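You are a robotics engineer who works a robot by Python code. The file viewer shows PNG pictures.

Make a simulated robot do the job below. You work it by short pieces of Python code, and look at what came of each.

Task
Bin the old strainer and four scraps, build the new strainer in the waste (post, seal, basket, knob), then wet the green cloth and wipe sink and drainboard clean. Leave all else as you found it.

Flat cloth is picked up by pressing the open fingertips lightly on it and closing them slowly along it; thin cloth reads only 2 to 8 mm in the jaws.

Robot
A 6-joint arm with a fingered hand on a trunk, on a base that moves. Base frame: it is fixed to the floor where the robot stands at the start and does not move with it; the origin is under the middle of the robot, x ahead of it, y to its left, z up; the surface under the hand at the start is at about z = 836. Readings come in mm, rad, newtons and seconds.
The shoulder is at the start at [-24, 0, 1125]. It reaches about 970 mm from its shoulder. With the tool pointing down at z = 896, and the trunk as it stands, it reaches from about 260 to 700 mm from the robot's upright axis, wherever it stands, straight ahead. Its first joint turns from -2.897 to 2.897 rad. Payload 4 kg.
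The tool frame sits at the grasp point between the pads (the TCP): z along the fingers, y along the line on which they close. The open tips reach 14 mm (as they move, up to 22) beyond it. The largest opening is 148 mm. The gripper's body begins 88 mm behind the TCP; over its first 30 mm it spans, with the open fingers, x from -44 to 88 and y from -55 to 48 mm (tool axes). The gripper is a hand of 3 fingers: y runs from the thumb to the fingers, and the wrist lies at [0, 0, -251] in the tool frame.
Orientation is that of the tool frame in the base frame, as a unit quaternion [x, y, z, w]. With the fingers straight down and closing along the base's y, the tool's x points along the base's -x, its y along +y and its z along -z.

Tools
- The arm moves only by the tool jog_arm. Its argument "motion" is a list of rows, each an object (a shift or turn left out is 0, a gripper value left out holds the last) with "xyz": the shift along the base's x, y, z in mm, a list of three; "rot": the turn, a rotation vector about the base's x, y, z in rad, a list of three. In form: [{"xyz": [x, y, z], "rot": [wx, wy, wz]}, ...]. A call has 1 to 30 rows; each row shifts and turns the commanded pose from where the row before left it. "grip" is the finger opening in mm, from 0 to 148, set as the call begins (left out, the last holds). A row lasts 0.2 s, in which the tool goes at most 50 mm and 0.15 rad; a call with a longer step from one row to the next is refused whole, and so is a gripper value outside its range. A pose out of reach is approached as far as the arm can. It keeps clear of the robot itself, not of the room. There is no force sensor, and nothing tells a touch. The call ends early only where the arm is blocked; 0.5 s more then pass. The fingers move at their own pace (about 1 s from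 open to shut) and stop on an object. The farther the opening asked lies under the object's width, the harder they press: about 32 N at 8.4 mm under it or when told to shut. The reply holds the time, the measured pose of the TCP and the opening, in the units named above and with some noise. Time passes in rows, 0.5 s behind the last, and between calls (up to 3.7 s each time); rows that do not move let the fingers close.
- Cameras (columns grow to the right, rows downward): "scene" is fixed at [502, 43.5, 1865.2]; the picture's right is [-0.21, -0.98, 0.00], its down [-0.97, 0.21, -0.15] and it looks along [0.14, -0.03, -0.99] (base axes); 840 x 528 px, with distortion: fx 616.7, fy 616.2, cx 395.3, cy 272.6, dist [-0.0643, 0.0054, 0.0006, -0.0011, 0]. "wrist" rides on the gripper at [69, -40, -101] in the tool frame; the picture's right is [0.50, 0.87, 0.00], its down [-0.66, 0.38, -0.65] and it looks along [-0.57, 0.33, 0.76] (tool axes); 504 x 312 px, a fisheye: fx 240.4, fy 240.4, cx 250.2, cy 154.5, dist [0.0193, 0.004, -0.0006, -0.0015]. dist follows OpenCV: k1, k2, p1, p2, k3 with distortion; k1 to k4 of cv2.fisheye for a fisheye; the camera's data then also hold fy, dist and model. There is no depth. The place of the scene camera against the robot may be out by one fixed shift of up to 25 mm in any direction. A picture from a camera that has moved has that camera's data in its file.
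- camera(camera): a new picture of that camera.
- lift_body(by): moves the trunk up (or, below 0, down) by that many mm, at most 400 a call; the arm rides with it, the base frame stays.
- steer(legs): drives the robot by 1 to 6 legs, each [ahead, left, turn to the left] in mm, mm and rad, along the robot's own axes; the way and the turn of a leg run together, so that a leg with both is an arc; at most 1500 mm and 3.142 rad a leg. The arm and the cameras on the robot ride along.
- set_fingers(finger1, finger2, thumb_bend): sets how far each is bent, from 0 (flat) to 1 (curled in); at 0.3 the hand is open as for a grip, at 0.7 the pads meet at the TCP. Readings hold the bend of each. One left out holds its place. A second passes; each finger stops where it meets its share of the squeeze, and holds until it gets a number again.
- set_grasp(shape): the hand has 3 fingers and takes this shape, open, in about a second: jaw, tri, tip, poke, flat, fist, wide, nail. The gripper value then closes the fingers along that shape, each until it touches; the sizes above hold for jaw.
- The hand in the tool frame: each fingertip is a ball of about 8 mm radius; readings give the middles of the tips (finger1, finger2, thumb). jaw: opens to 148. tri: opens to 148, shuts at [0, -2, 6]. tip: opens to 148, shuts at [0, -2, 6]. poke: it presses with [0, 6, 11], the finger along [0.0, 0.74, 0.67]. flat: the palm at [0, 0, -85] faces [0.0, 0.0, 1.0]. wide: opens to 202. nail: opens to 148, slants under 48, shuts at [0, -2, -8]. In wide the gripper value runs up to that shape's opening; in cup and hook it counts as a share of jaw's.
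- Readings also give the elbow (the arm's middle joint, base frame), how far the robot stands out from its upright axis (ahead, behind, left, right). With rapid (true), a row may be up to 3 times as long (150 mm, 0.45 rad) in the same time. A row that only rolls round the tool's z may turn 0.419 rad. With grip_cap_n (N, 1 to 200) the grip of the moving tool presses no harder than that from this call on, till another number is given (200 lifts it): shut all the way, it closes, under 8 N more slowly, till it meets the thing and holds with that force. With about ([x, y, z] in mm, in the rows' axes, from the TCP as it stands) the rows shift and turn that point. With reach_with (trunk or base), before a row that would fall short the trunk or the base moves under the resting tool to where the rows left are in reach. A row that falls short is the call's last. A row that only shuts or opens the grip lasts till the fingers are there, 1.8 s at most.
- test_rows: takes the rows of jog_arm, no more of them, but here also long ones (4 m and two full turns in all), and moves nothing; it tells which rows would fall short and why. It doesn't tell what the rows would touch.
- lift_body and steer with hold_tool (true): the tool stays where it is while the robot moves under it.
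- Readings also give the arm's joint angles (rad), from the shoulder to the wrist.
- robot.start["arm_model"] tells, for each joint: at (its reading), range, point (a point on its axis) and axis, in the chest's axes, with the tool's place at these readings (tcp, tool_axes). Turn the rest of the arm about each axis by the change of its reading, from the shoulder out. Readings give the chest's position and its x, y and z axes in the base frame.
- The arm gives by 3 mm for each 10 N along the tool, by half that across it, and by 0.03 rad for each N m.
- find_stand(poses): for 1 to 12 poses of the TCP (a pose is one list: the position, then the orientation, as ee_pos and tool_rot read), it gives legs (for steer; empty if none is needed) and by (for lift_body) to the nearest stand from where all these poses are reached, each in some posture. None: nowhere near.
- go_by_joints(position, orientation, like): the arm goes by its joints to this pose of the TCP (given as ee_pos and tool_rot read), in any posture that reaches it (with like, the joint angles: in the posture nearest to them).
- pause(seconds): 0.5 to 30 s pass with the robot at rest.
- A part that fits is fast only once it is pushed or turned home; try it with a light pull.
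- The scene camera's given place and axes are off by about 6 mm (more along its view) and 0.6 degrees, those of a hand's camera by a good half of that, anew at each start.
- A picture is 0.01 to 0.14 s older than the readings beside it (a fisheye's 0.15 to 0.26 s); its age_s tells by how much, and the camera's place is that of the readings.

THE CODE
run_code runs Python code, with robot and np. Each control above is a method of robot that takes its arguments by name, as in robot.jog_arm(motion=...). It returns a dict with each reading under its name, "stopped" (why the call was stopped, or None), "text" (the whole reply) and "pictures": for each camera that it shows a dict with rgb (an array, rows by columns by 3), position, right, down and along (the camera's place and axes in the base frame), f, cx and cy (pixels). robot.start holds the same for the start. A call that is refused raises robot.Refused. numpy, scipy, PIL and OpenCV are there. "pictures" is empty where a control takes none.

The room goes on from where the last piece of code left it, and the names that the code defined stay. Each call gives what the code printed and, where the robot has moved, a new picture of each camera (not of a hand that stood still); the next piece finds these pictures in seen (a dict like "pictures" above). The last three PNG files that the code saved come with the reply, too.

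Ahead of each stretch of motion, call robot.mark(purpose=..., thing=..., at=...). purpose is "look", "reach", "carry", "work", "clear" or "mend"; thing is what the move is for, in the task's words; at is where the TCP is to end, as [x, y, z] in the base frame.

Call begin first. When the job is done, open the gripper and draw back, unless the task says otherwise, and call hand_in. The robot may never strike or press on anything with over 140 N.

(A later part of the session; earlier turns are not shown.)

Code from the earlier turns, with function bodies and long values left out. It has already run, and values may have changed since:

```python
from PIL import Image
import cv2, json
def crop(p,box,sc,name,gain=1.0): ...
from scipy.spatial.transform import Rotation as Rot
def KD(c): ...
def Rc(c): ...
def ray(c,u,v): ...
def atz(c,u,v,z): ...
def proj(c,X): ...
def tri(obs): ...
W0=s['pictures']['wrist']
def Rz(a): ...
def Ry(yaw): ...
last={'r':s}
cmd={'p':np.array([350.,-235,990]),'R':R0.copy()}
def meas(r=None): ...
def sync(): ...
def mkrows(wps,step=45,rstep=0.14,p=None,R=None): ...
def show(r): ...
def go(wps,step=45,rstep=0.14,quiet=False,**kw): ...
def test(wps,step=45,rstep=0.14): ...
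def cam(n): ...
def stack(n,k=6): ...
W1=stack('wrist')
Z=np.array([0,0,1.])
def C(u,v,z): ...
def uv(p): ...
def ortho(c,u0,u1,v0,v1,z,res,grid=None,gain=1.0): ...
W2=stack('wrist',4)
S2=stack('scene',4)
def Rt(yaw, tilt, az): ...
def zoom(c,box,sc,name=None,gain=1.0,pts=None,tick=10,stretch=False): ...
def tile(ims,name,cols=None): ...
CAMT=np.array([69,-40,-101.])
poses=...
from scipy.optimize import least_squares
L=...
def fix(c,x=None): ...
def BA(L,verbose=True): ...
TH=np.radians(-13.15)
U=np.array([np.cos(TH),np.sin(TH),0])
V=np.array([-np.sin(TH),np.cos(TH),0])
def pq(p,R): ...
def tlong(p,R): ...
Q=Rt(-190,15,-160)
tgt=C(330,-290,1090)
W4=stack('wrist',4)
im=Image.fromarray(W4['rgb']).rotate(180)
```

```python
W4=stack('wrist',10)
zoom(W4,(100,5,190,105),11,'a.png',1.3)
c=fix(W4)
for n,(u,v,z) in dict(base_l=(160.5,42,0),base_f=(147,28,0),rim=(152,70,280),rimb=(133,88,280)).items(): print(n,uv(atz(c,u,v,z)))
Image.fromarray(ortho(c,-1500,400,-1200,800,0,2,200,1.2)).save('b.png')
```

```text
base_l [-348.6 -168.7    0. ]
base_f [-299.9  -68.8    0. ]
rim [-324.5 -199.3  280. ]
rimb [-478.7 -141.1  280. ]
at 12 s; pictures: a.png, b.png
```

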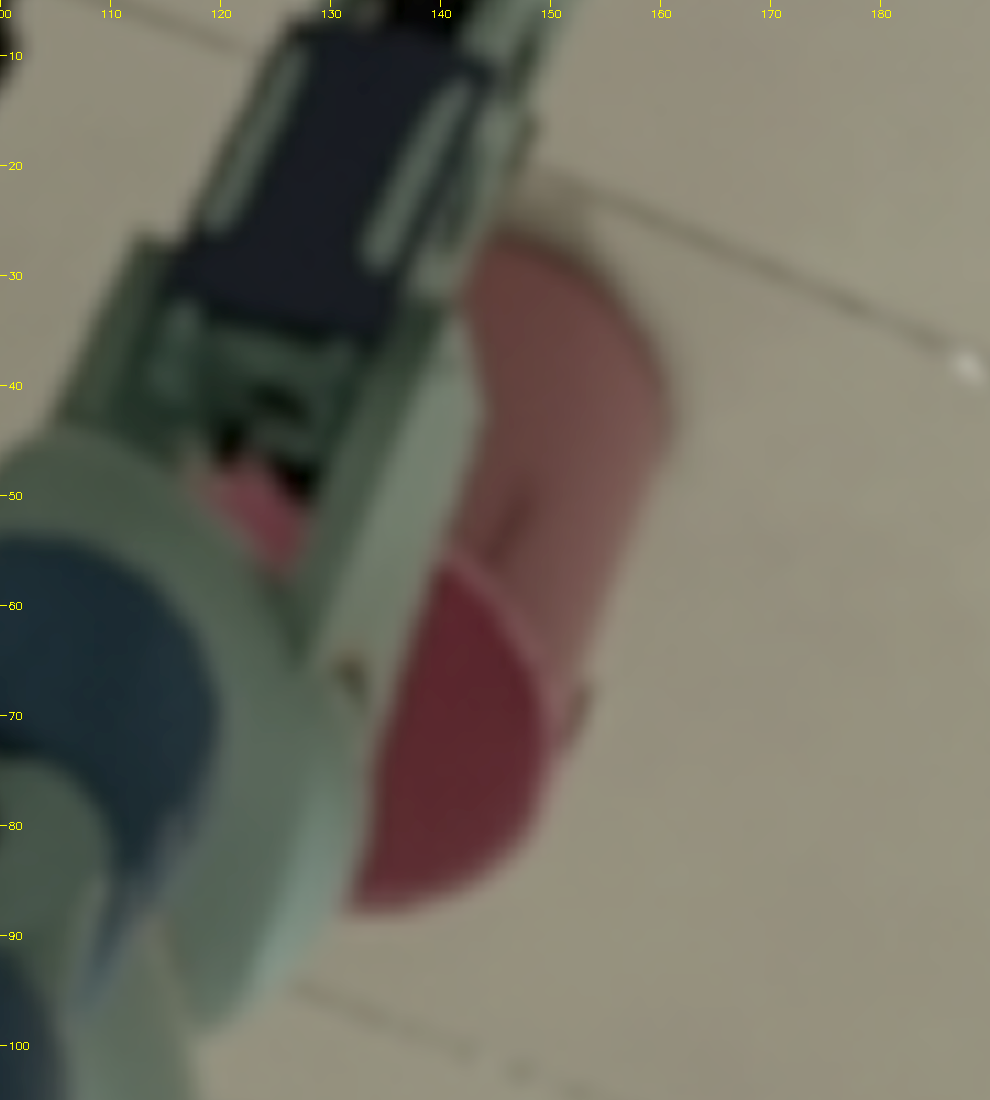

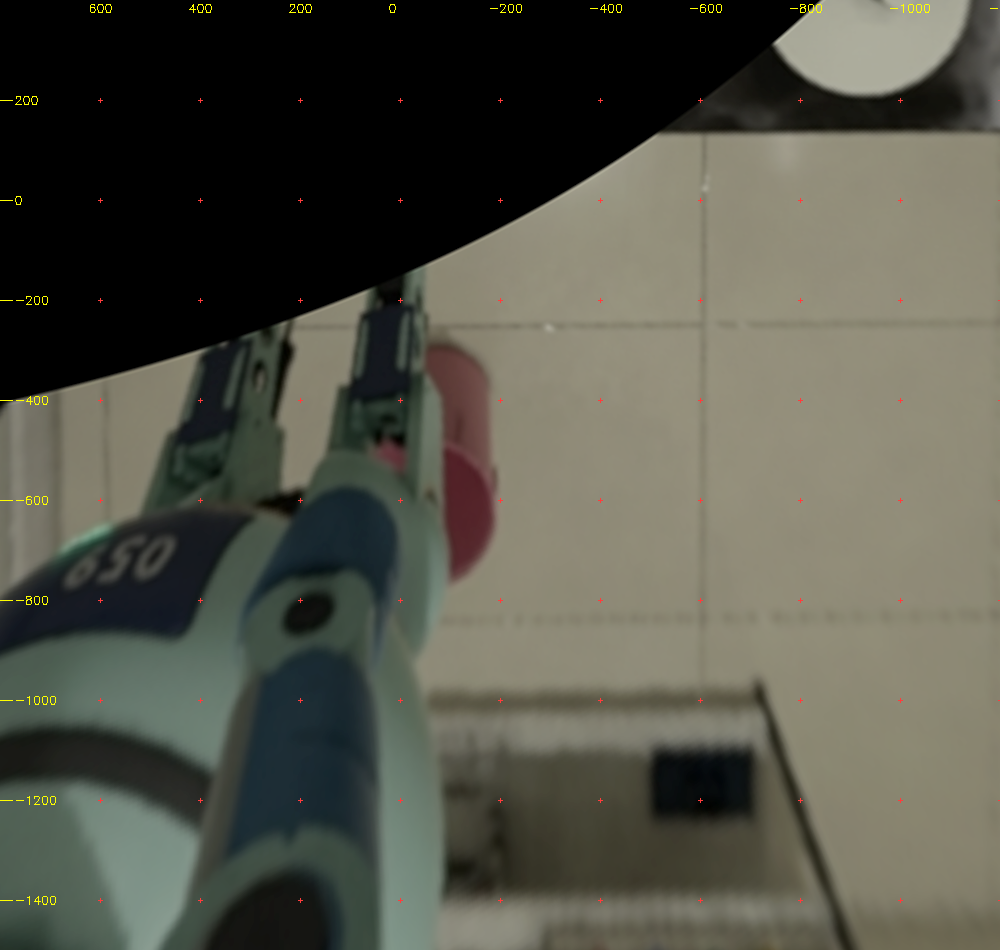

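```python
c=fix(W2)
def atu(c,px,py,u):
    d=ray(c,px,py); o=c['position']; return o+d*(u-o@U)/(d@U)
print('floor/plinth',uv(atz(c,230,31,0)),'counter edge',uv(atz(c,250,119,834)))
for n,(a,b) in dict(h1top=(193,74),h1bot=(203,57),h2top=(235,73),h2bot=(238,55),doortop=(211,86),doorbot=(229,33),edgeunder=(250,110)).items(): print(n,uv(atu(c,a,b,352)))
print('bar',uv(atu(c,190,62,320)),uv(atu(c,234,60,320)))
for b in [(150,300),(150,225),(150,150),(150,75),(75,-75),(75,-150),(75,-225)]:
    B=np.array([b[0],b[1],0.]); ps=[]
    for a in(-75,0,40):
        d=U*np.cos(np.radians(a))+V*np.sin(np.radians(a))
        ps.append(pq(B+d*640+Z*900,Ry(-90-13+a)))
    print(b,uv(B)[:2],robot.find_stand(poses=ps)['text'].replace('\n',' '))
```

```text
floor/plinth [381.8 104.9   0. ] counter edge [333.8 191.1 834. ]
h1top [352.   68.1 614. ]
h1bot [352.   69.5 490.8]
h2top [352.  160.  617.9]
h2bot [352.  161.1 484.7]
doortop [352.  117.4 683.3]
doorbot [352.  115.8 190.5]
edgeunder [352.  191.2 778.4]
bar [320.   67.8 625.7] [320.  159.5 625.8]
(150, 300) [ 77.8 326.3] legs: [[150.0, 300.0, 0.0]] by: 0.0
(150, 225) [ 94.9 253.2] legs: None by: None
(150, 150) [111.9 180.2] legs: None by: None
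(150, 75) [129.  107.2] legs: None by: None
(75, -75) [ 90.1 -56. ] legs: None by: None
(75, -150) [ 107.2 -129. ] legs: None by: None
(75, -225) [ 124.2 -202. ] legs: None by: None
at 12 s; pictures: scene, wrist
```

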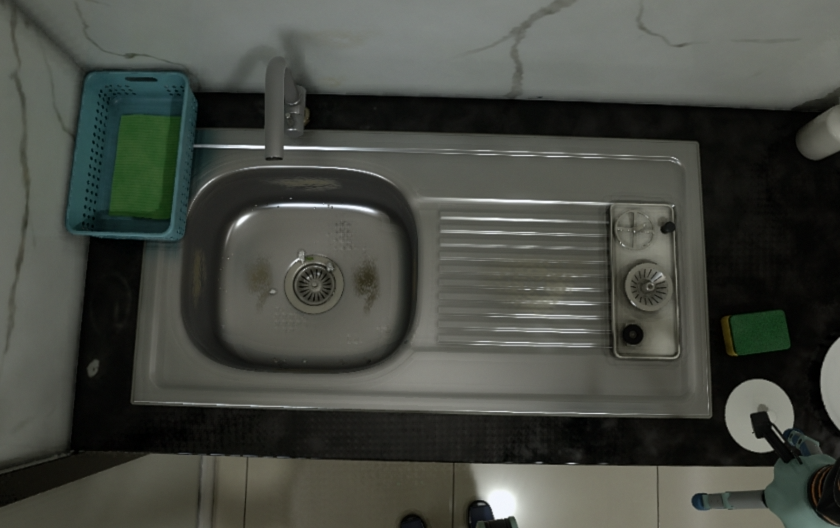

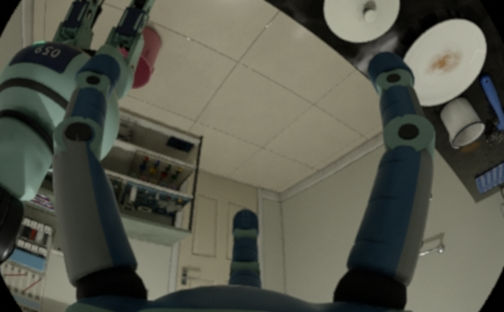

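```python
def leg_to(u,v,hd):
    x,y,h=last['r']['robot x, y, heading']; T=C(u,v,0)[:2]; w=TH+np.radians(hd)-h
    d=np.array([[np.cos(h),np.sin(h)],[-np.sin(h),np.cos(h)]])@(T-[x,y])
    Vm=np.eye(2) if abs(w)<1e-4 else np.array([[np.sin(w)/w,-(1-np.cos(w))/w],[(1-np.cos(w))/w,np.sin(w)/w]])
    a=np.linalg.solve(Vm,d); return [float(a[0]),float(a[1]),float(w)]
def base():
    x,y,h=last['r']['robot x, y, heading']; return np.r_[uv([x,y,0])[:2],np.degrees(h-TH)]
lg=leg_to(76,205,0); print(lg)
robot.mark(purpose='reach',thing='scraps',at=list(C(500,300,900)))
r=robot.steer(legs=[lg]); last['r']=r; sync(); print(r['text']); print(base(),uv(cmd['p']))
```

```text
[100.14615303982833, 193.90267485647306, -0.23251079663725435]
clock: 14.2
ee_pos: [291.7, -228.9, 1092.5]
tool_rot: [0.971, -0.2, -0.123, 0.042]
opening: 147.8
shape: jaw
bend: [0.3, 0.3, 0.3]
fingertips: [[71.0, 40.8, 5.7], [-71.1, 40.5, 6.3], [0.0, -82.0, 6.3]]
joint angles: [0.824, 0.243, 0.0, 1.738, -0.155, 1.176, 0.988]
elbow: [207.5, 65.7, 1465.1]
trunk travel left (down, up): [-275.0, 42.0]
robot x, y, heading: [120.9, 180.4, -0.23]
stands out: [384.0, 277.0, 367.0, 424.0]
chest position: [71.0, 192.7, 1129.0]
chest axes: [[0.9647, -0.2272, -0.1329], [0.2291, 0.9734, -0.0012], [0.1296, -0.0293, 0.9911]]
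[ 76.7 203.2  -0. ] [ 336.1 -156.5 1092.5]
at 14 s; pictures: scene, wrist
```

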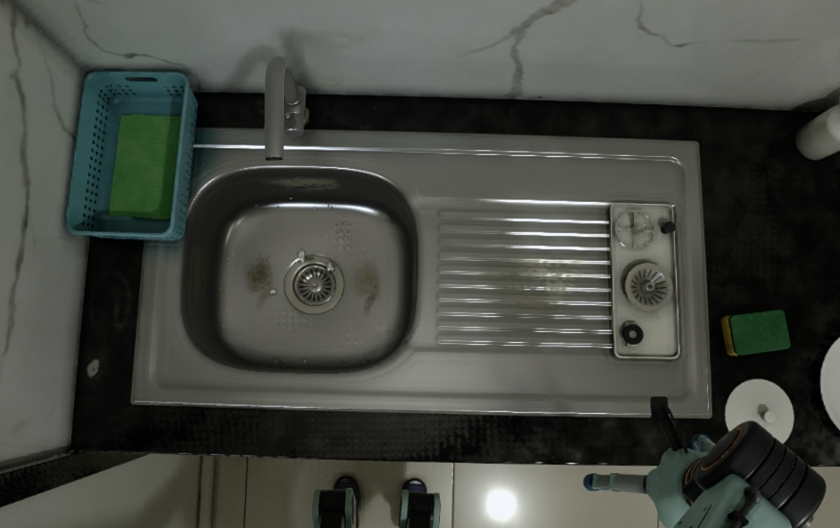

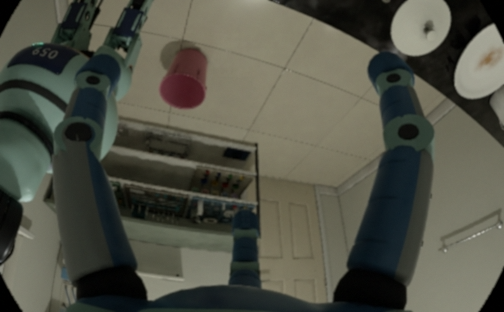

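```python
W5=stack('wrist',10); S5=stack('scene',6)
zoom(W5,(140,30,230,120),11,'a.png',1.3)
def circ(c,r,n=72,axis=Z):
    a=np.linspace(0,2*np.pi,n,endpoint=False); return np.array(c)+r*(np.cos(a)[:,None]*U+np.sin(a)[:,None]*V)
pts=np.vstack([circ(C(-385,-83,0),95),circ(C(-385,-83,276),107)])
tile([zoom(W5,(140,30,230,120),7,gain=1.3,pts=proj(fix(W5),pts)),zoom(W4,(100,15,190,105),7,gain=1.3,pts=proj(fix(W4),pts))],'b.png')
print(uv(atz(fix(S5),335,489,700)),uv(atz(fix(S5),420,492,700)))
```

```text
[257.9 276.2 700. ] [256.6 122.2 700. ]
at 14 s; pictures: a.png, b.png
```

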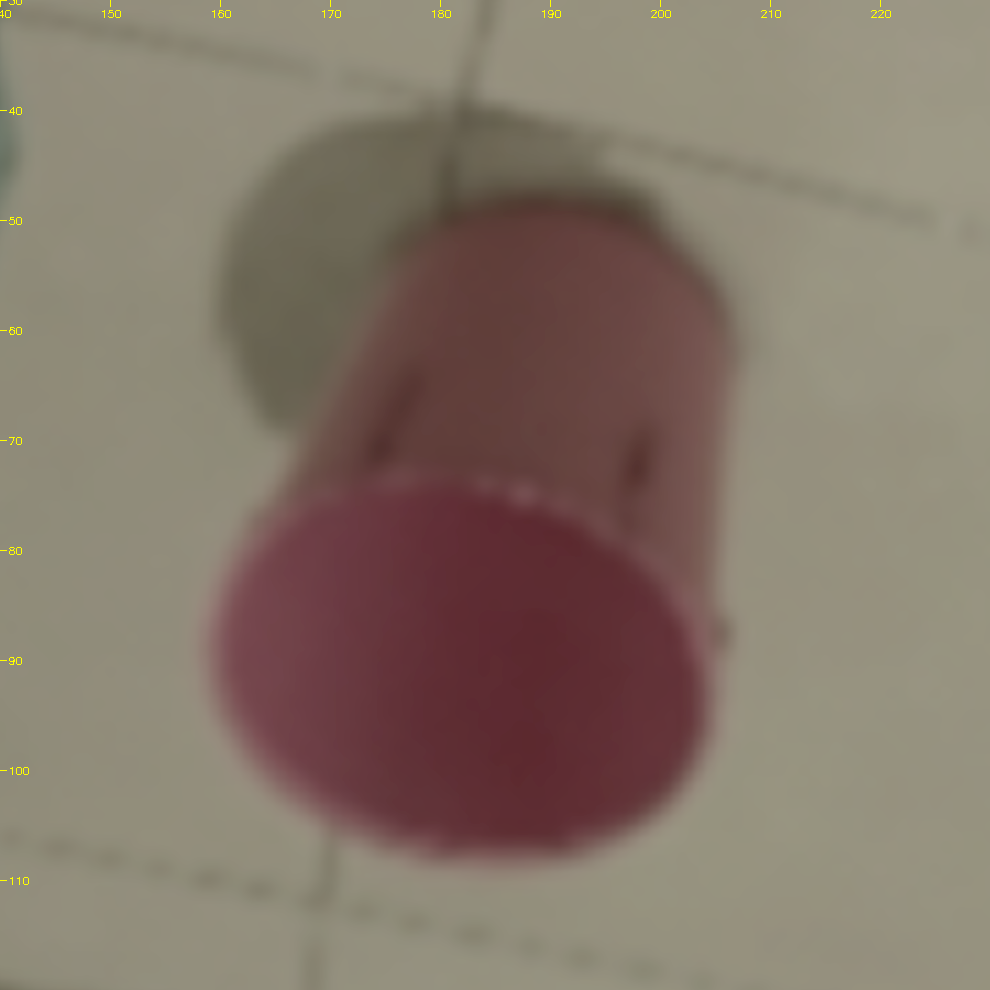

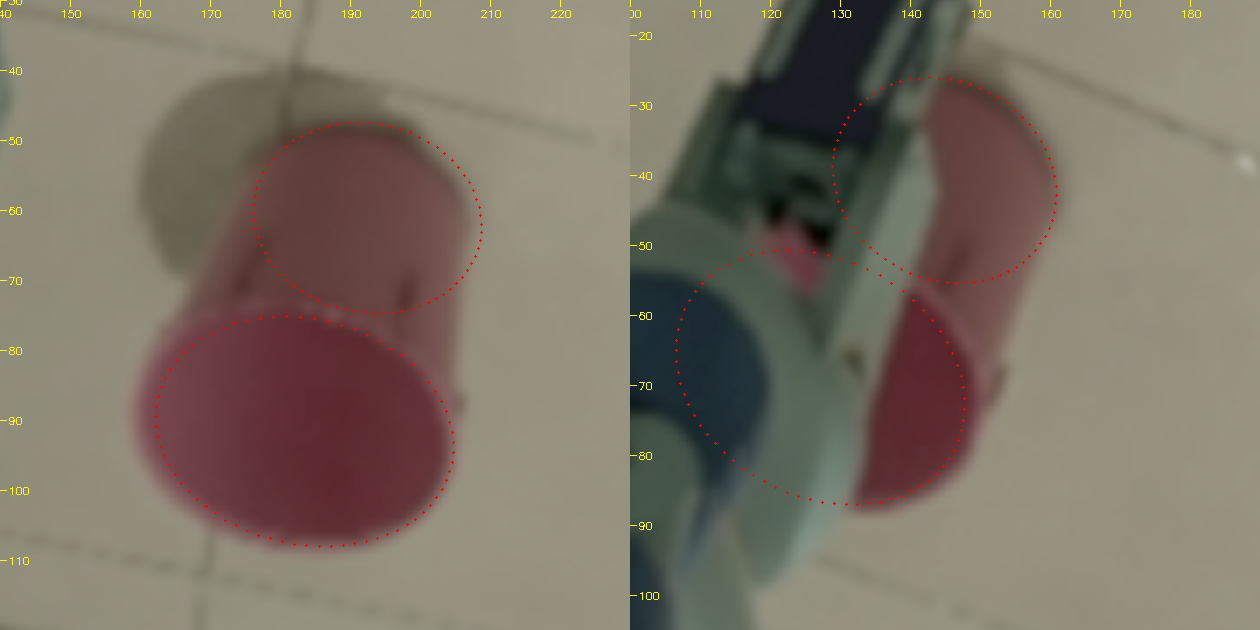

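```python
BIN=C(-383,-76,275)
def Yc(y): return Ry(y+np.degrees(TH))   # yaw given in the counter frame
def Tc(y,tilt,az): return Rt(y+np.degrees(TH),tilt,az+np.degrees(TH))
wp=[(C(450,20,1060),Tc(-100,10,-40)),(C(520,210,1000),Tc(-10,28,20))]
test(wp)
robot.mark(purpose='reach',thing='scraps',at=list(C(520,210,1000)))
r=go(wp)
W6=stack('wrist',6); S6=stack('scene',2)
im=Image.fromarray(W6['rgb']).rotate(180); crop(np.asarray(im),(0,0,504,312),3,'a.png',1.3)
```

```text
every row is in reach
fingertips at the last pose, as now bent (base frame): [[511.0, 153.0, 975.0], [628.0, 95.0, 1032.0], [528.0, 12.0, 975.0]]
t 19.8 pos [553.4  86.6 998.7] err [-0.7  0.4 -1.3] rerr [-0.1 -0.2  0.2] open 147.8 stopped None 
   q [0.094, 0.106, 0.0, 2.286, 0.92, 0.271, -2.344] base [120.5, 179.9, -0.23] trunk [-275.0, 42.0] elbow [217.7, 147.8, 1480.1]
at 20 s; pictures: scene, wrist, a.png
```

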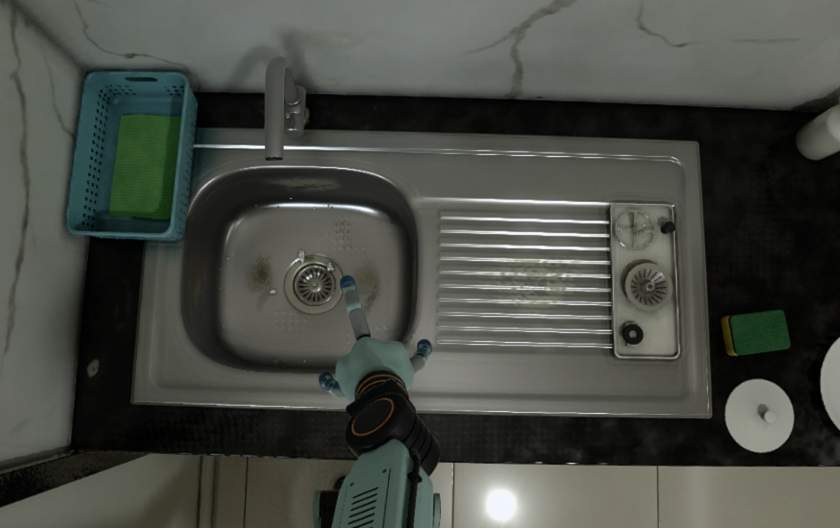

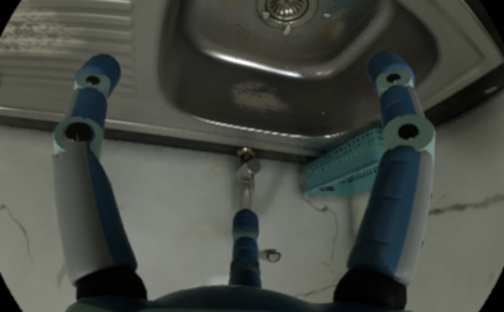

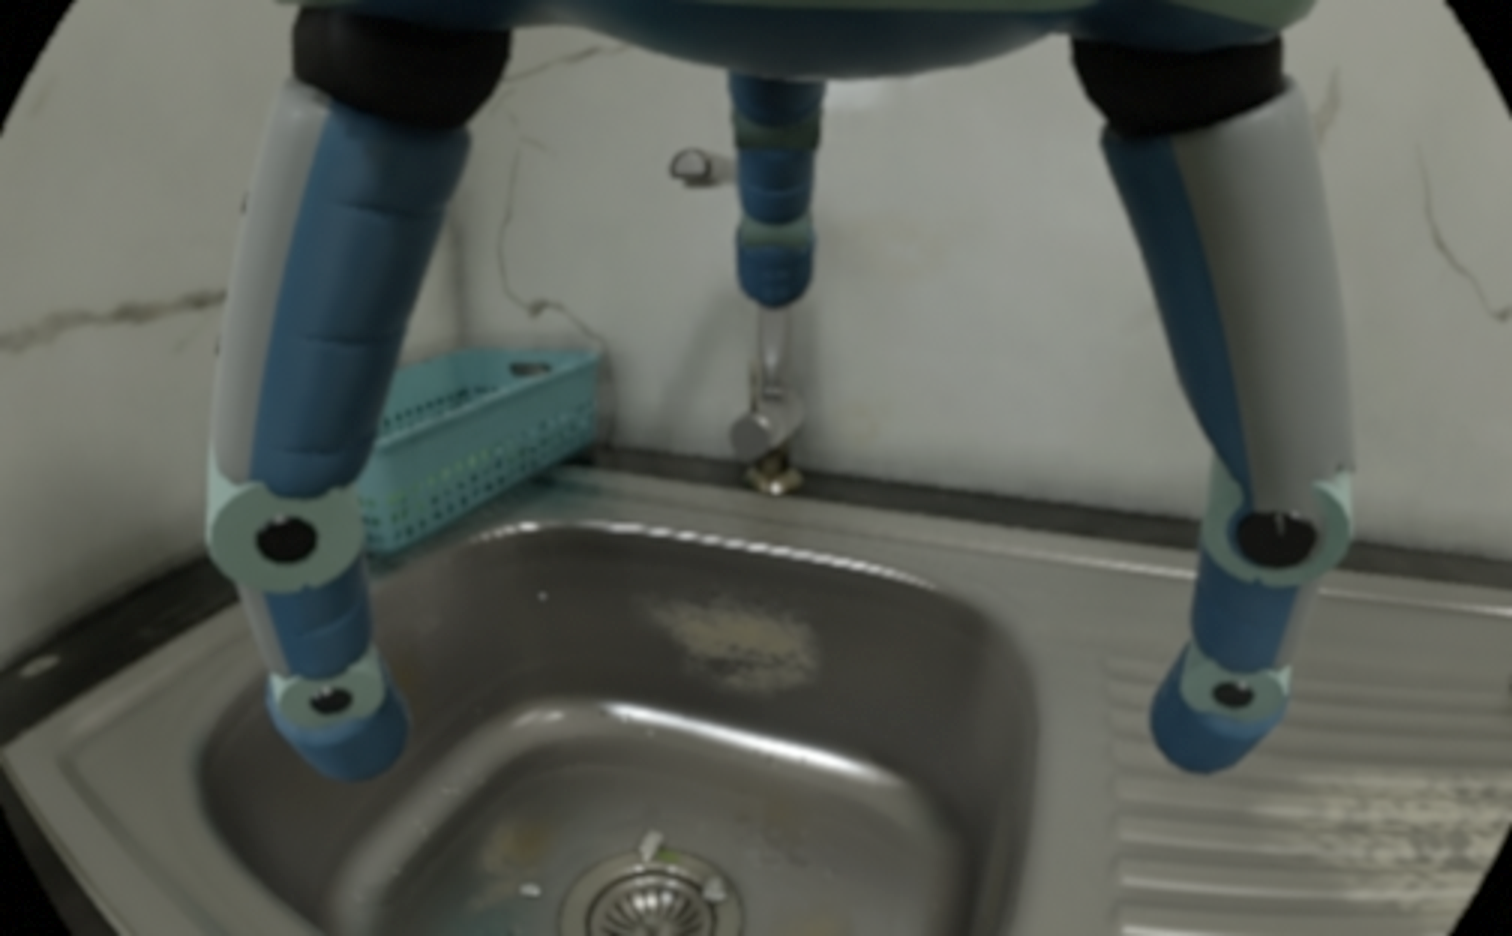

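```python
W6=stack('wrist',10)
tile([zoom(W6,(222,138,272,218),8,gain=1.1,tick=5,stretch=True),zoom(S5,(255,85,320,165),8,gain=1.2,tick=5,stretch=True),zoom(W6,(245,235,295,275),8,gain=1.1,tick=5,stretch=True)],'a.png')
tile([zoom(W6,(245,0,340,45),10,gain=1.1,tick=5,stretch=True),zoom(S5,(260,245,355,320),10,gain=1.1,tick=5,stretch=True)],'b.png',1)
```

```text
at 20 s; pictures: a.png, b.png
```

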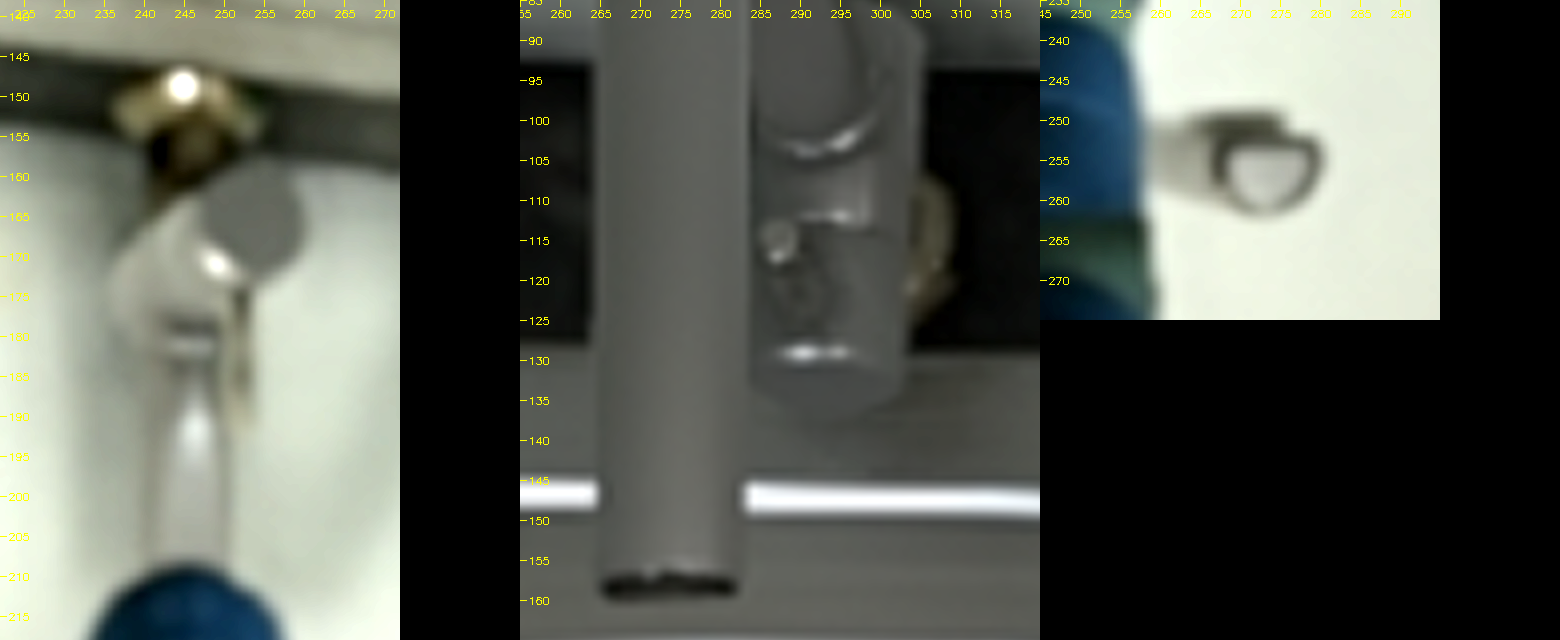

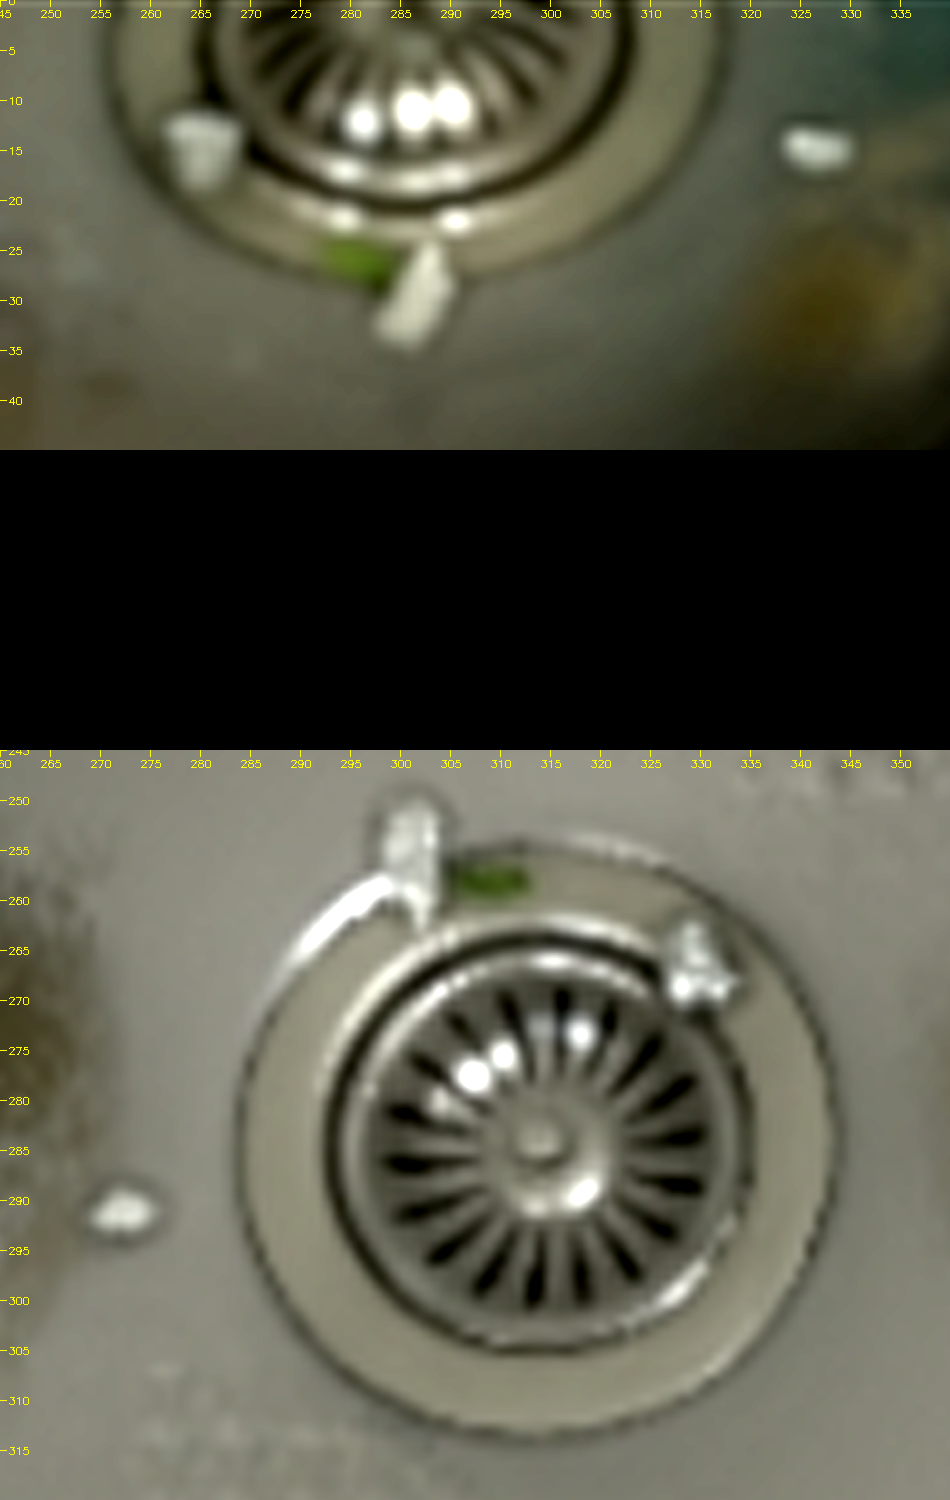

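```python
L['green']=[(S2,309,258),(W2,304.3,187.7),(W6,281,26)]
L['w3']=[(S5,272.3,291.2),(W6,326.7,14.8)]
L['w2']=[(S5,329.7,266.7),(W6,265.2,14.7)]
L['w1']=[(S5,301.2,255.7),(W6,286.8,29.5)]
L['tapface']=[(S5,293,132.7),(W6,253.5,165.3)]
L['levtip']=[(S5,287.2,115),(W6,252,192)]
L['spout']=[(S5,273.5,158.3),(W6,274,256.3)]
L['speck'].append((W6,490.3,90.2))
L['FL'].append((W6,503,62))
LM=BA(L)
```

```text
[-10.    -5.6   14.61  -0.09  -0.3   -0.35   2.59   3.91   0.23   0.64   0.53   0.1    0.34   2.36] cost 12.613277083063068
FL [535.3 494.8 837.9] [408.7 603.6 837.9] [[-0.1, -0.2], [-1.2, 0.0], [1.3, -0.6]]
FR [ 316.4 -434.5  834.5] [ 406.9 -351.1  834.5] [[-0.2, 0.2], [0.7, 0.7], [-0.5, 0.1], [0.7, -0.1]]
BR [ 780.3 -541.8  838.3] [ 883.1 -350.1  838.3] [[-0.1, -0.0], [-0.5, -0.3], [-0.1, -0.4]]
speck [605.5 546.7 839.2] [465.3 670.1 839.2] [[-0.0, 0.1], [-0.1, -0.3], [-0.6, 0.5]]
knob [ 639.6 -440.8  852.6] [ 723.1 -283.7  852.6] [[0.2, 0.1], [0.2, -0.3], [0.5, -0.2]]
lidk [ 304.2 -514.5  865.7] [ 413.3 -431.8  865.7] [[0.0, 0.1], [0.3, -0.1]]
seal [ 479.6 -334.2  847. ] [ 543.1 -216.3  847. ] [[0.0, -0.1], [0.4, 0.0], [-0.3, 0.3]]
green [752.5 182.8 638.1] [691.2 349.2 638.1] [[0.1, 0.0], [-0.0, -0.7], [0.2, 0.7]]
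boss [ 548.7 -376.3  862.5] [ 619.9 -241.6  862.5] [[0.1, 0.0], [0.1, -0.3]]
w3 [701.8 267.1 637.1] [622.7 419.8 637.1] [[-0.0, 0.0], [-0.1, 0.0]]
w2 [726.9 145.5 637.4] [674.8 307.1 637.4] [[0.1, -0.1], [0.6, -0.0]]
w1 [761.3 197.9 633.6] [696.3 366.  633.6] [[0.0, -0.0], [0.1, -0.0]]
tapface [913.9 143.8 888.8] [857.2 347.9 888.8] [[-0.0, 0.0], [-0.2, -0.0]]
levtip [920.9 142.  945. ] [864.5 347.8 945. ] [[0.1, -0.0], [0.2, 0.0]]
spout [ 807.7  158.  1071.8] [ 750.6  337.6 1071.8] [[-0.1, 0.1], [-0.7, -0.0]]
[-0.1 -0.7 -0.2 -0.1 -0.5 -0.3  0.1 -1.2  1.7  0.3 -0.3  0.2  0.3  0.4 -0.2 -0.  -0.1  0.4 -0.2  0.1 -0.7 -0.4  1.  -0.2 -0.5 -0.6  0.7  1.1  0.1  1.8  1.5
  0.3  0.2  1.2]
at 20 s; pictures: none, as the robot has not moved
```

```python
tgt=C(630,385,740)
wp=[(C(590,320,900),Tc(-45,8,20)),(tgt,Yc(-75))]
test(wp)
robot.mark(purpose='reach',thing='scraps',at=list(tgt))
r=robot.set_grasp(shape='nail'); last['r']=r; print(r['fingertips'],r['bend'],r['opening'])
r=go(wp,grip=26); print(r['fingertips'],r['bend'])
W7=stack('wrist',8)
zoom(W7,(0,0,504,312),3,'a.png',1.2,tick=20)
```

```text
every row is in reach
fingertips at the last pose, as now bent (base frame): [[738.0, 304.0, 733.0], [743.0, 162.0, 733.0], [618.0, 229.0, 733.0]]
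[[71.0, 40.8, 5.7], [-71.1, 40.5, 6.3], [0.0, -82.0, 6.3]] [0.3, 0.3, 0.3] 147.8
t 23.1 pos [698.7 230.1 739.3] err [-2.4 -1.5 -0.7] rerr [-0.2  0.4  0.1] open 26.7 stopped None 
   q [-0.302, 1.045, 0.0, 1.299, -0.068, 0.681, 0.089] base [120.5, 179.9, -0.23] trunk [-275.0, 42.0] elbow [456.6, 206.8, 1236.1]
[[18.7, 10.0, -8.7], [-18.5, 9.8, -7.7], [0.1, -22.2, -7.3]] [0.68, 0.68, 0.56]
at 23 s; pictures: scene, wrist, a.png
```

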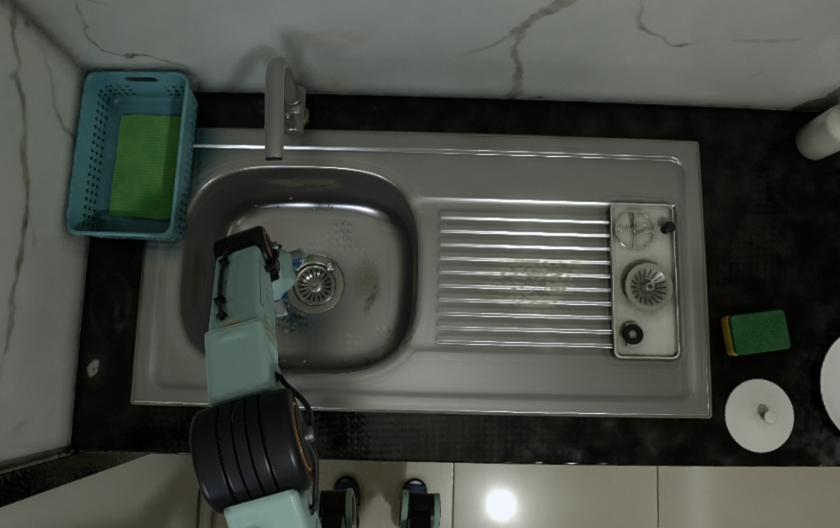

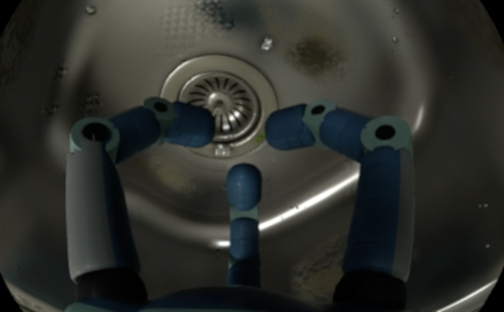

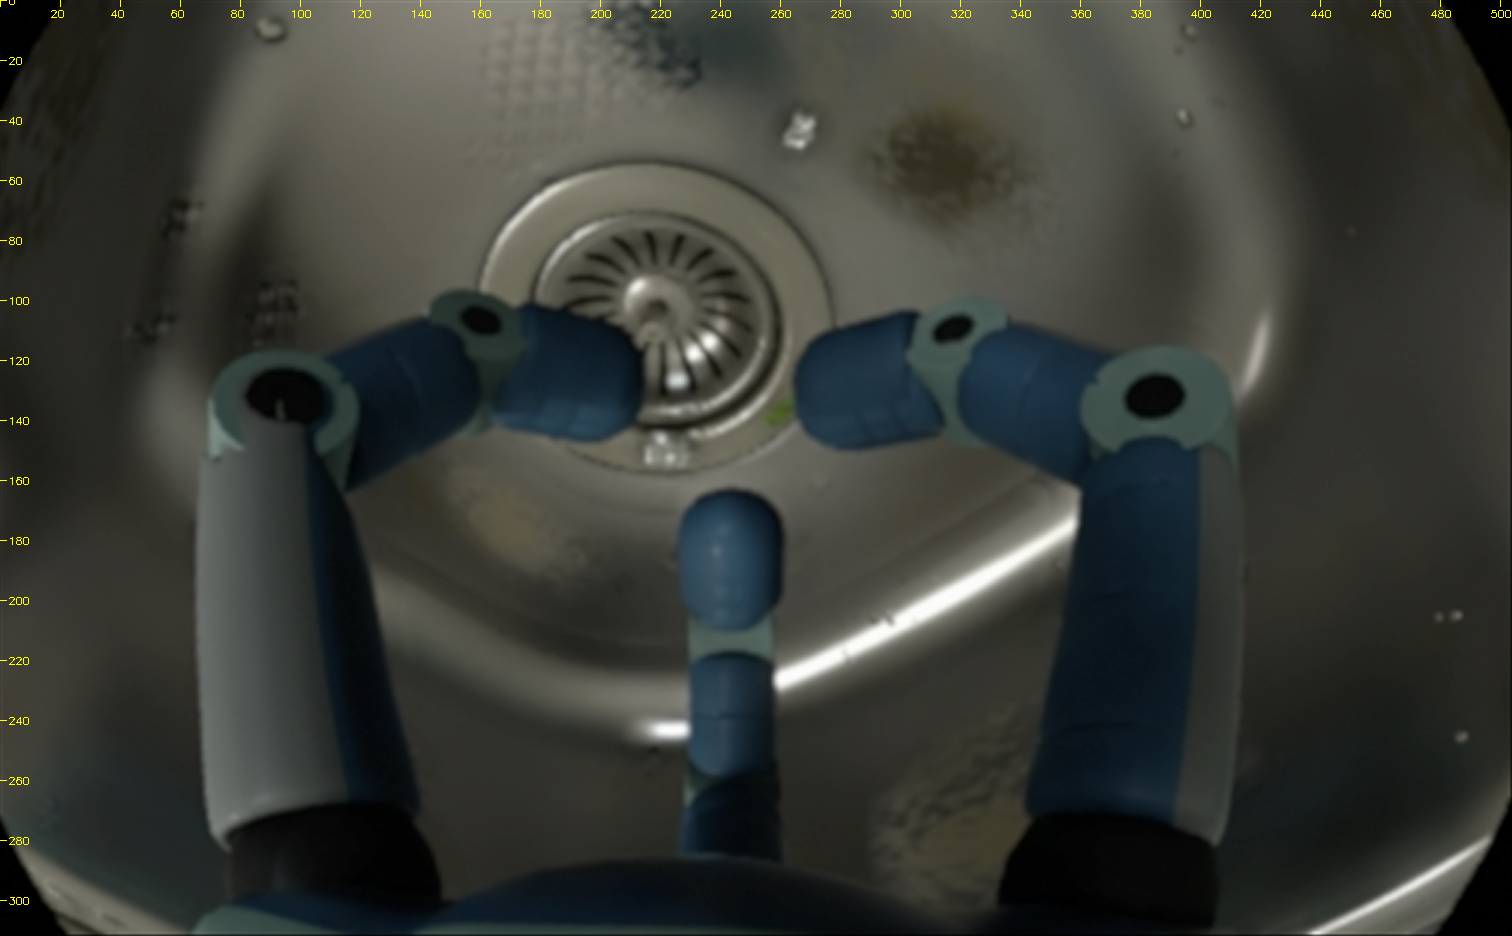

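```python
W7=stack('wrist',12)
zoom(W7,(155,30,295,165),9,'a.png',1.15,tick=10)
tile([zoom(W7,(252,29,282,59),14,gain=1.1,tick=5),zoom(W7,(207,135,237,165),14,gain=1.1,tick=5),zoom(W7,(245,122,275,152),14,gain=1.1,tick=5)],'b.png')
```

```text
at 23 s; pictures: a.png, b.png
```

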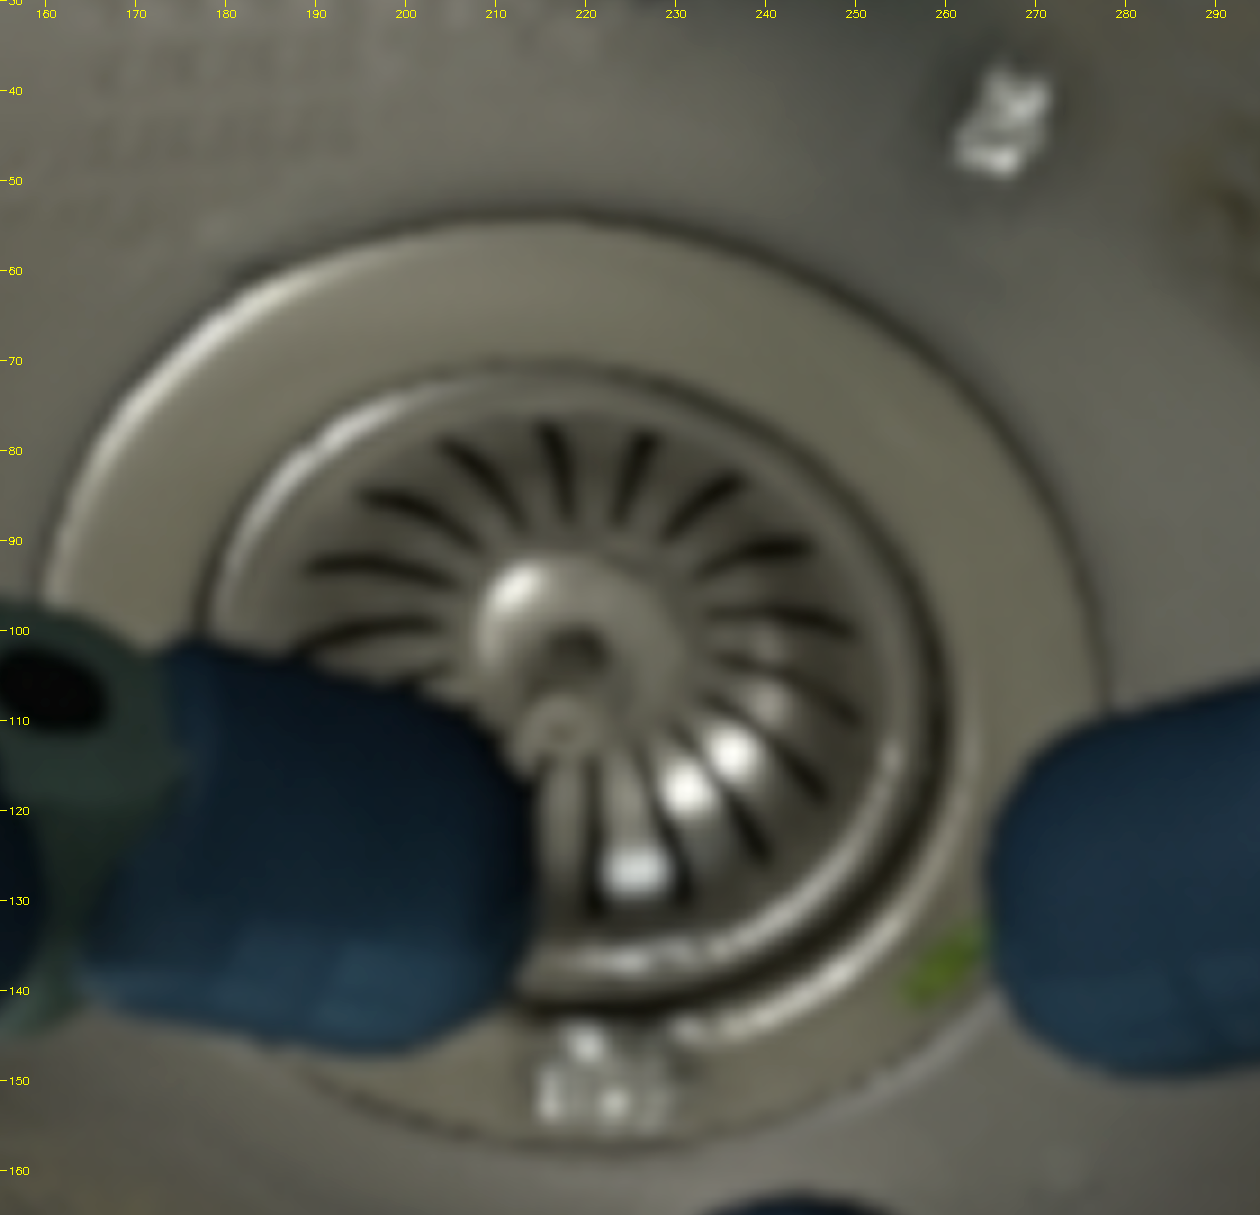

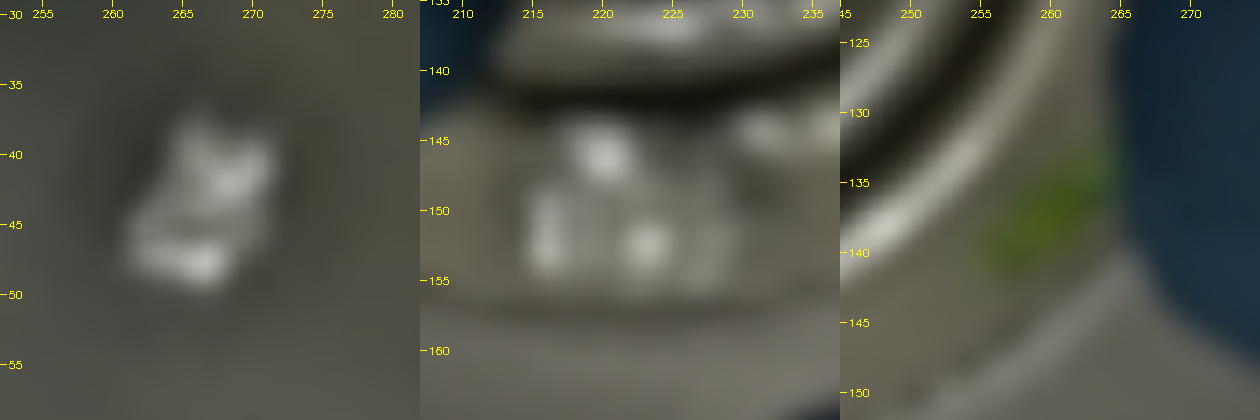

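```python
from scipy.ndimage import map_coordinates, gaussian_filter
def gray(c): return c['rgb'].astype(float).mean(2)
def handmask(c):
    a=c['rgb'].astype(float); m=(a[...,2]>a[...,0]*1.25+3)|((a[...,1]>a[...,0]*1.17+2)&(a[...,2]>a[...,0]*1.03))
    return cv2.dilate(m.astype(np.uint8),np.ones((7,7),np.uint8))>0
def ringpts(c,cen,r,mode='dark',w=3,n=72,thr=2.0,mask=True,arc=None):
    cf=fix(c); g=gaussian_filter(gray(c),0.6); M=handmask(c) if mask else np.zeros(g.shape,bool); out=[]
    P0=proj(cf,circ(cen,r,n)); P1=proj(cf,circ(cen,r+.5,n))
    T=np.roll(P0,-1,0)-np.roll(P0,1,0)
    for i,(p,q,t) in enumerate(zip(P0,P1,T)):
        if arc is not None and not arc(360*i/n): continue
        nrm=np.array([t[1],-t[0]]); nrm/=np.linalg.norm(nrm); nrm*=np.sign(nrm@(q-p))
        ss=np.arange(-w-1.5,w+1.51,0.1); xy=p+ss[:,None]*nrm
        if xy[:,0].min()<1 or xy[:,1].min()<1 or xy[:,0].max()>g.shape[1]-2 or xy[:,1].max()>g.shape[0]-2: continue
        if M[xy[:,1].round().astype(int),xy[:,0].round().astype(int)].any(): continue
        pr=map_coordinates(g,[xy[:,1],xy[:,0]],order=3)
        a,b,d=pr[:-30],pr[15:-15],pr[30:]
        sc={'dark':np.minimum(a,d)-b,'bright':b-np.maximum(a,d),'up':d-a,'down':a-d}[mode]
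        k=np.argmax(sc)
        if sc[k]>thr and 0<k<len(sc)-1: out.append(xy[15+k])
    return np.array(out)
def ringres(cf,pts,cen,r):
    out=[]
    for u,v in pts:
        X=atz(cf,u,v,cen[2]); d=X-cen; Y=cen+d/np.linalg.norm(d)*r
        t=np.cross(Z,d); t=proj(cf,Y+t/np.linalg.norm(t)*.1)-proj(cf,Y); nn=np.array([t[1],-t[0]])/np.linalg.norm(t)
        out.append((proj(cf,Y)-[u,v])@nn)
    return np.array(out)
def ringfit(obs,cen,r,fixr=False,fixz=False):
    def res(x):
        e=np.concatenate([ringres(fix(c),p,x[:3],x[3]) for c,p in obs])
        return np.r_[e,(x[3]-r)*(100 if fixr else 0),(x[2]-cen[2])*(100 if fixz else 0)]
    o=least_squares(res,np.r_[cen,r],loss='soft_l1',f_scale=0.5)
    print('ring',uv(o.x[:3]),'r',round(o.x[3],2),'rms',np.sqrt(np.mean(o.fun**2)).round(2),[len(p) for c,p in obs]); return o.x[:3],o.x[3]
L['w3'].append((W7,266.3,43.7)); L['w2'].append((W7,222,149.5)); 
LM=BA(L)
D=C(639,338,634)
RF=[(c,ringpts(c,D,60,w=3)) for c in(S5,W6,W7)]
D,rF=ringfit(RF,D,60)
for o in RF: ringfit([o],D,rF,fixr=True)
tile([zoom(W7,(150,40,290,170),5,pts=np.vstack([RF[2][1],proj(fix(W7),circ(D,rF,30))])),zoom(S5,(275,245,355,325),8,pts=RF[0][1])],'a.png')
```

```text
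[-12.04  -7.61  16.98  -0.29  -0.15  -0.45   2.77   4.02   0.     0.61   0.51   0.08   0.15   2.35] cost 14.47921005694004
FL [533.5 492.2 839.4] [407.5 600.7 839.4] [[-0.1, -0.2], [-1.4, 0.0], [1.8, -1.0]]
FR [ 316.  -435.   834.8] [ 406.7 -351.7  834.8] [[-0.2, 0.2], [0.7, 0.9], [-0.7, -0.1], [0.6, 0.0]]
BR [ 779.2 -540.7  839. ] [ 881.8 -349.2  839. ] [[-0.1, -0.1], [-0.2, -0.3], [-0.2, -0.5]]
speck [603.3 543.6 841. ] [463.8 666.7 841. ] [[-0.0, 0.1], [-0.3, -0.2], [-0.1, 0.3]]
knob [ 638.8 -439.9  853.8] [ 722.1 -283.   853.8] [[0.2, 0.1], [0.1, -0.5], [0.4, -0.1]]
lidk [ 303.9 -515.3  865.8] [ 413.1 -432.7  865.8] [[0.0, 0.0], [0.3, -0.1]]
seal [ 479.1 -334.   848. ] [ 542.5 -216.3  848. ] [[-0.0, -0.2], [0.4, 0.1], [-0.6, 0.4]]
green [748.9 181.5 642.4] [687.9 347.1 642.4] [[0.0, 0.0], [-0.3, -0.4], [0.1, 0.5]]
boss [ 548.  -375.   865.3] [ 618.9 -240.5  865.3] [[0.1, 0.0], [0.1, -0.2]]
w3 [697.8 264.1 644.9] [619.5 415.9 644.9] [[0.1, 0.0], [-0.0, 0.3], [0.0, -0.2]]
w2 [722.9 144.3 641.8] [671.1 305.  641.8] [[0.2, 0.3], [0.4, -0.5], [0.7, 0.5]]
w1 [757.3 196.2 639.2] [692.8 363.3 639.2] [[0.0, -0.0], [0.1, -0.0]]
tapface [910.5 143.3 890.3] [854.  346.7 890.3] [[-0.0, 0.0], [-0.2, -0.0]]
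levtip [917.8 141.7 946.1] [861.5 346.8 946.1] [[0.1, -0.0], [0.3, 0.0]]
spout [ 805.9  157.7 1072.1] [ 748.8  336.9 1072.1] [[-0.1, 0.1], [-0.7, -0.0]]
[-0.4 -0.7 -0.2 -0.2 -0.1 -0.4  0.3 -1.1  1.2  0.1 -0.4  0.2  0.3  0.8 -0.2 -0.  -0.3  0.4 -0.3 -0.  -0.8 -0.5  1.1 -0.5 -0.2 -0.7  0.8  1.1  0.   1.7  1.5
  0.2  0.1  1.2]
ring [635.1 335.1 640.8] r 59.29 rms 0.65 [61, 38, 20]
ring [635.3 335.4 638.6] r 59.29 rms 0.62 [61]
ring [634.  333.6 644.8] r 59.29 rms 0.39 [38]
ring [634.5 333.  638.6] r 59.29 rms 0.3 [20]
at 23 s; pictures: a.png
```

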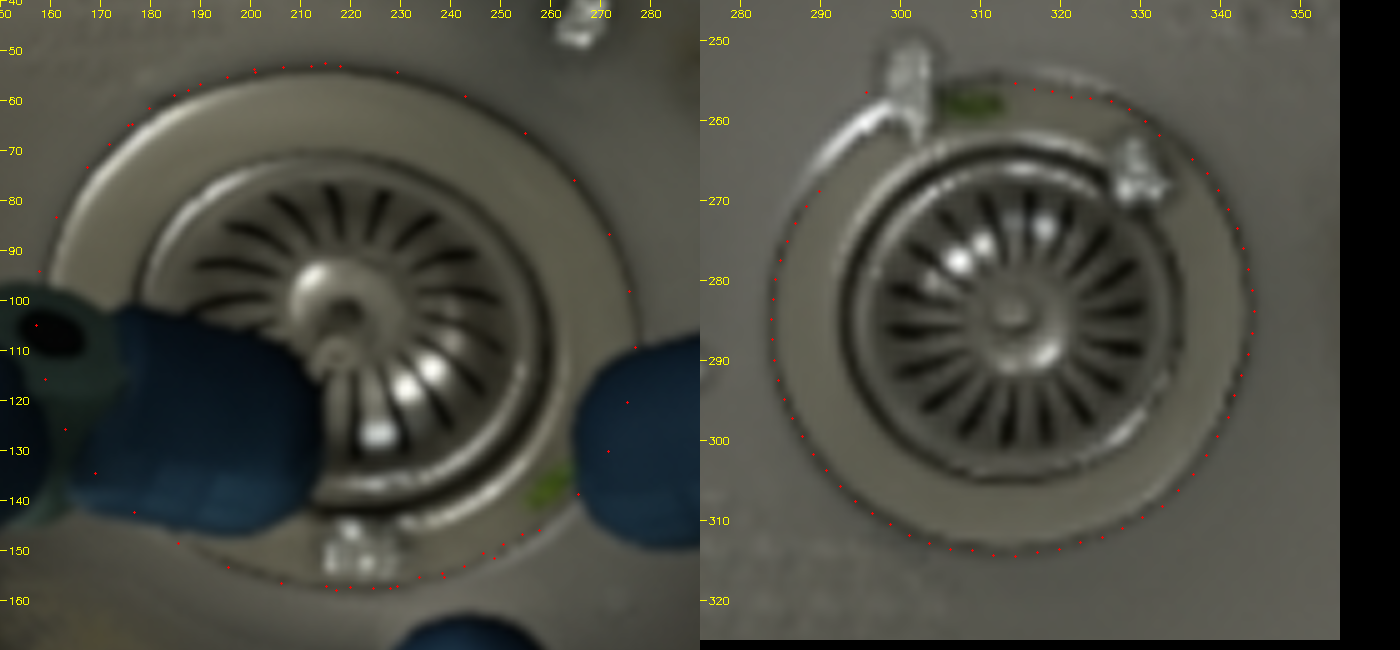

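```python
def ball(cf,X,r,n=40):
    d=X-cf['position']; Ln=np.linalg.norm(d); d/=Ln; a=np.cross(d,[0.3,0.2,1]); a/=np.linalg.norm(a); b=np.cross(d,a)
    t=np.linspace(0,2*np.pi,n,endpoint=False); rr=r*np.sqrt(1-(r/Ln)**2)
    return proj(cf,X-d*r*r/Ln+rr*(np.cos(t)[:,None]*a+np.sin(t)[:,None]*b))
def toolpose(c):
    # tool pose from the nominal camera pose
    R=Rc(c)@RCT.T; return np.array(c['position'])-R@CAMT,R
r_=robot.camera(camera='wrist'); print(r_.keys())
RCT=np.mean([p[1].T@Rc(w) for p,w in zip(poses[:1],[W0])],0); print(np.array2string(RCT,precision=4)); 
a=-CAMT/np.linalg.norm(CAMT); rt=np.array([40,69,0.]);rt/=np.linalg.norm(rt); RCT=np.array([rt,np.cross(a,rt),a]).T; print(np.array2string(RCT,precision=4))
p,R=toolpose(W7); print(p,meas()[0],np.degrees(Rot.from_matrix(R@meas()[1].T).as_rotvec()))
T=np.array(last['r']['fingertips']); cf=fix(W7)
pts=np.vstack([ball(cf,p+R@t,rr) for t in T for rr in(8,9.5)])
zoom(W7,(150,90,340,230),7,'a.png',1.5,pts=pts)
```

```text
dict_keys(['stopped', 'text', 'taken', 'pictures'])
[[ 0.4996 -0.656  -0.5657]
 [ 0.8662  0.3773  0.3275]
 [-0.0014 -0.6537  0.7568]]
[[ 0.5015 -0.679  -0.5362]
 [ 0.8651  0.3936  0.3108]
 [ 0.     -0.6197  0.7848]]
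[700.9 227.7 742.5] [698.7 230.1 739.3] [-2.2 -1.3  0. ]
at 23 s; pictures: a.png
```

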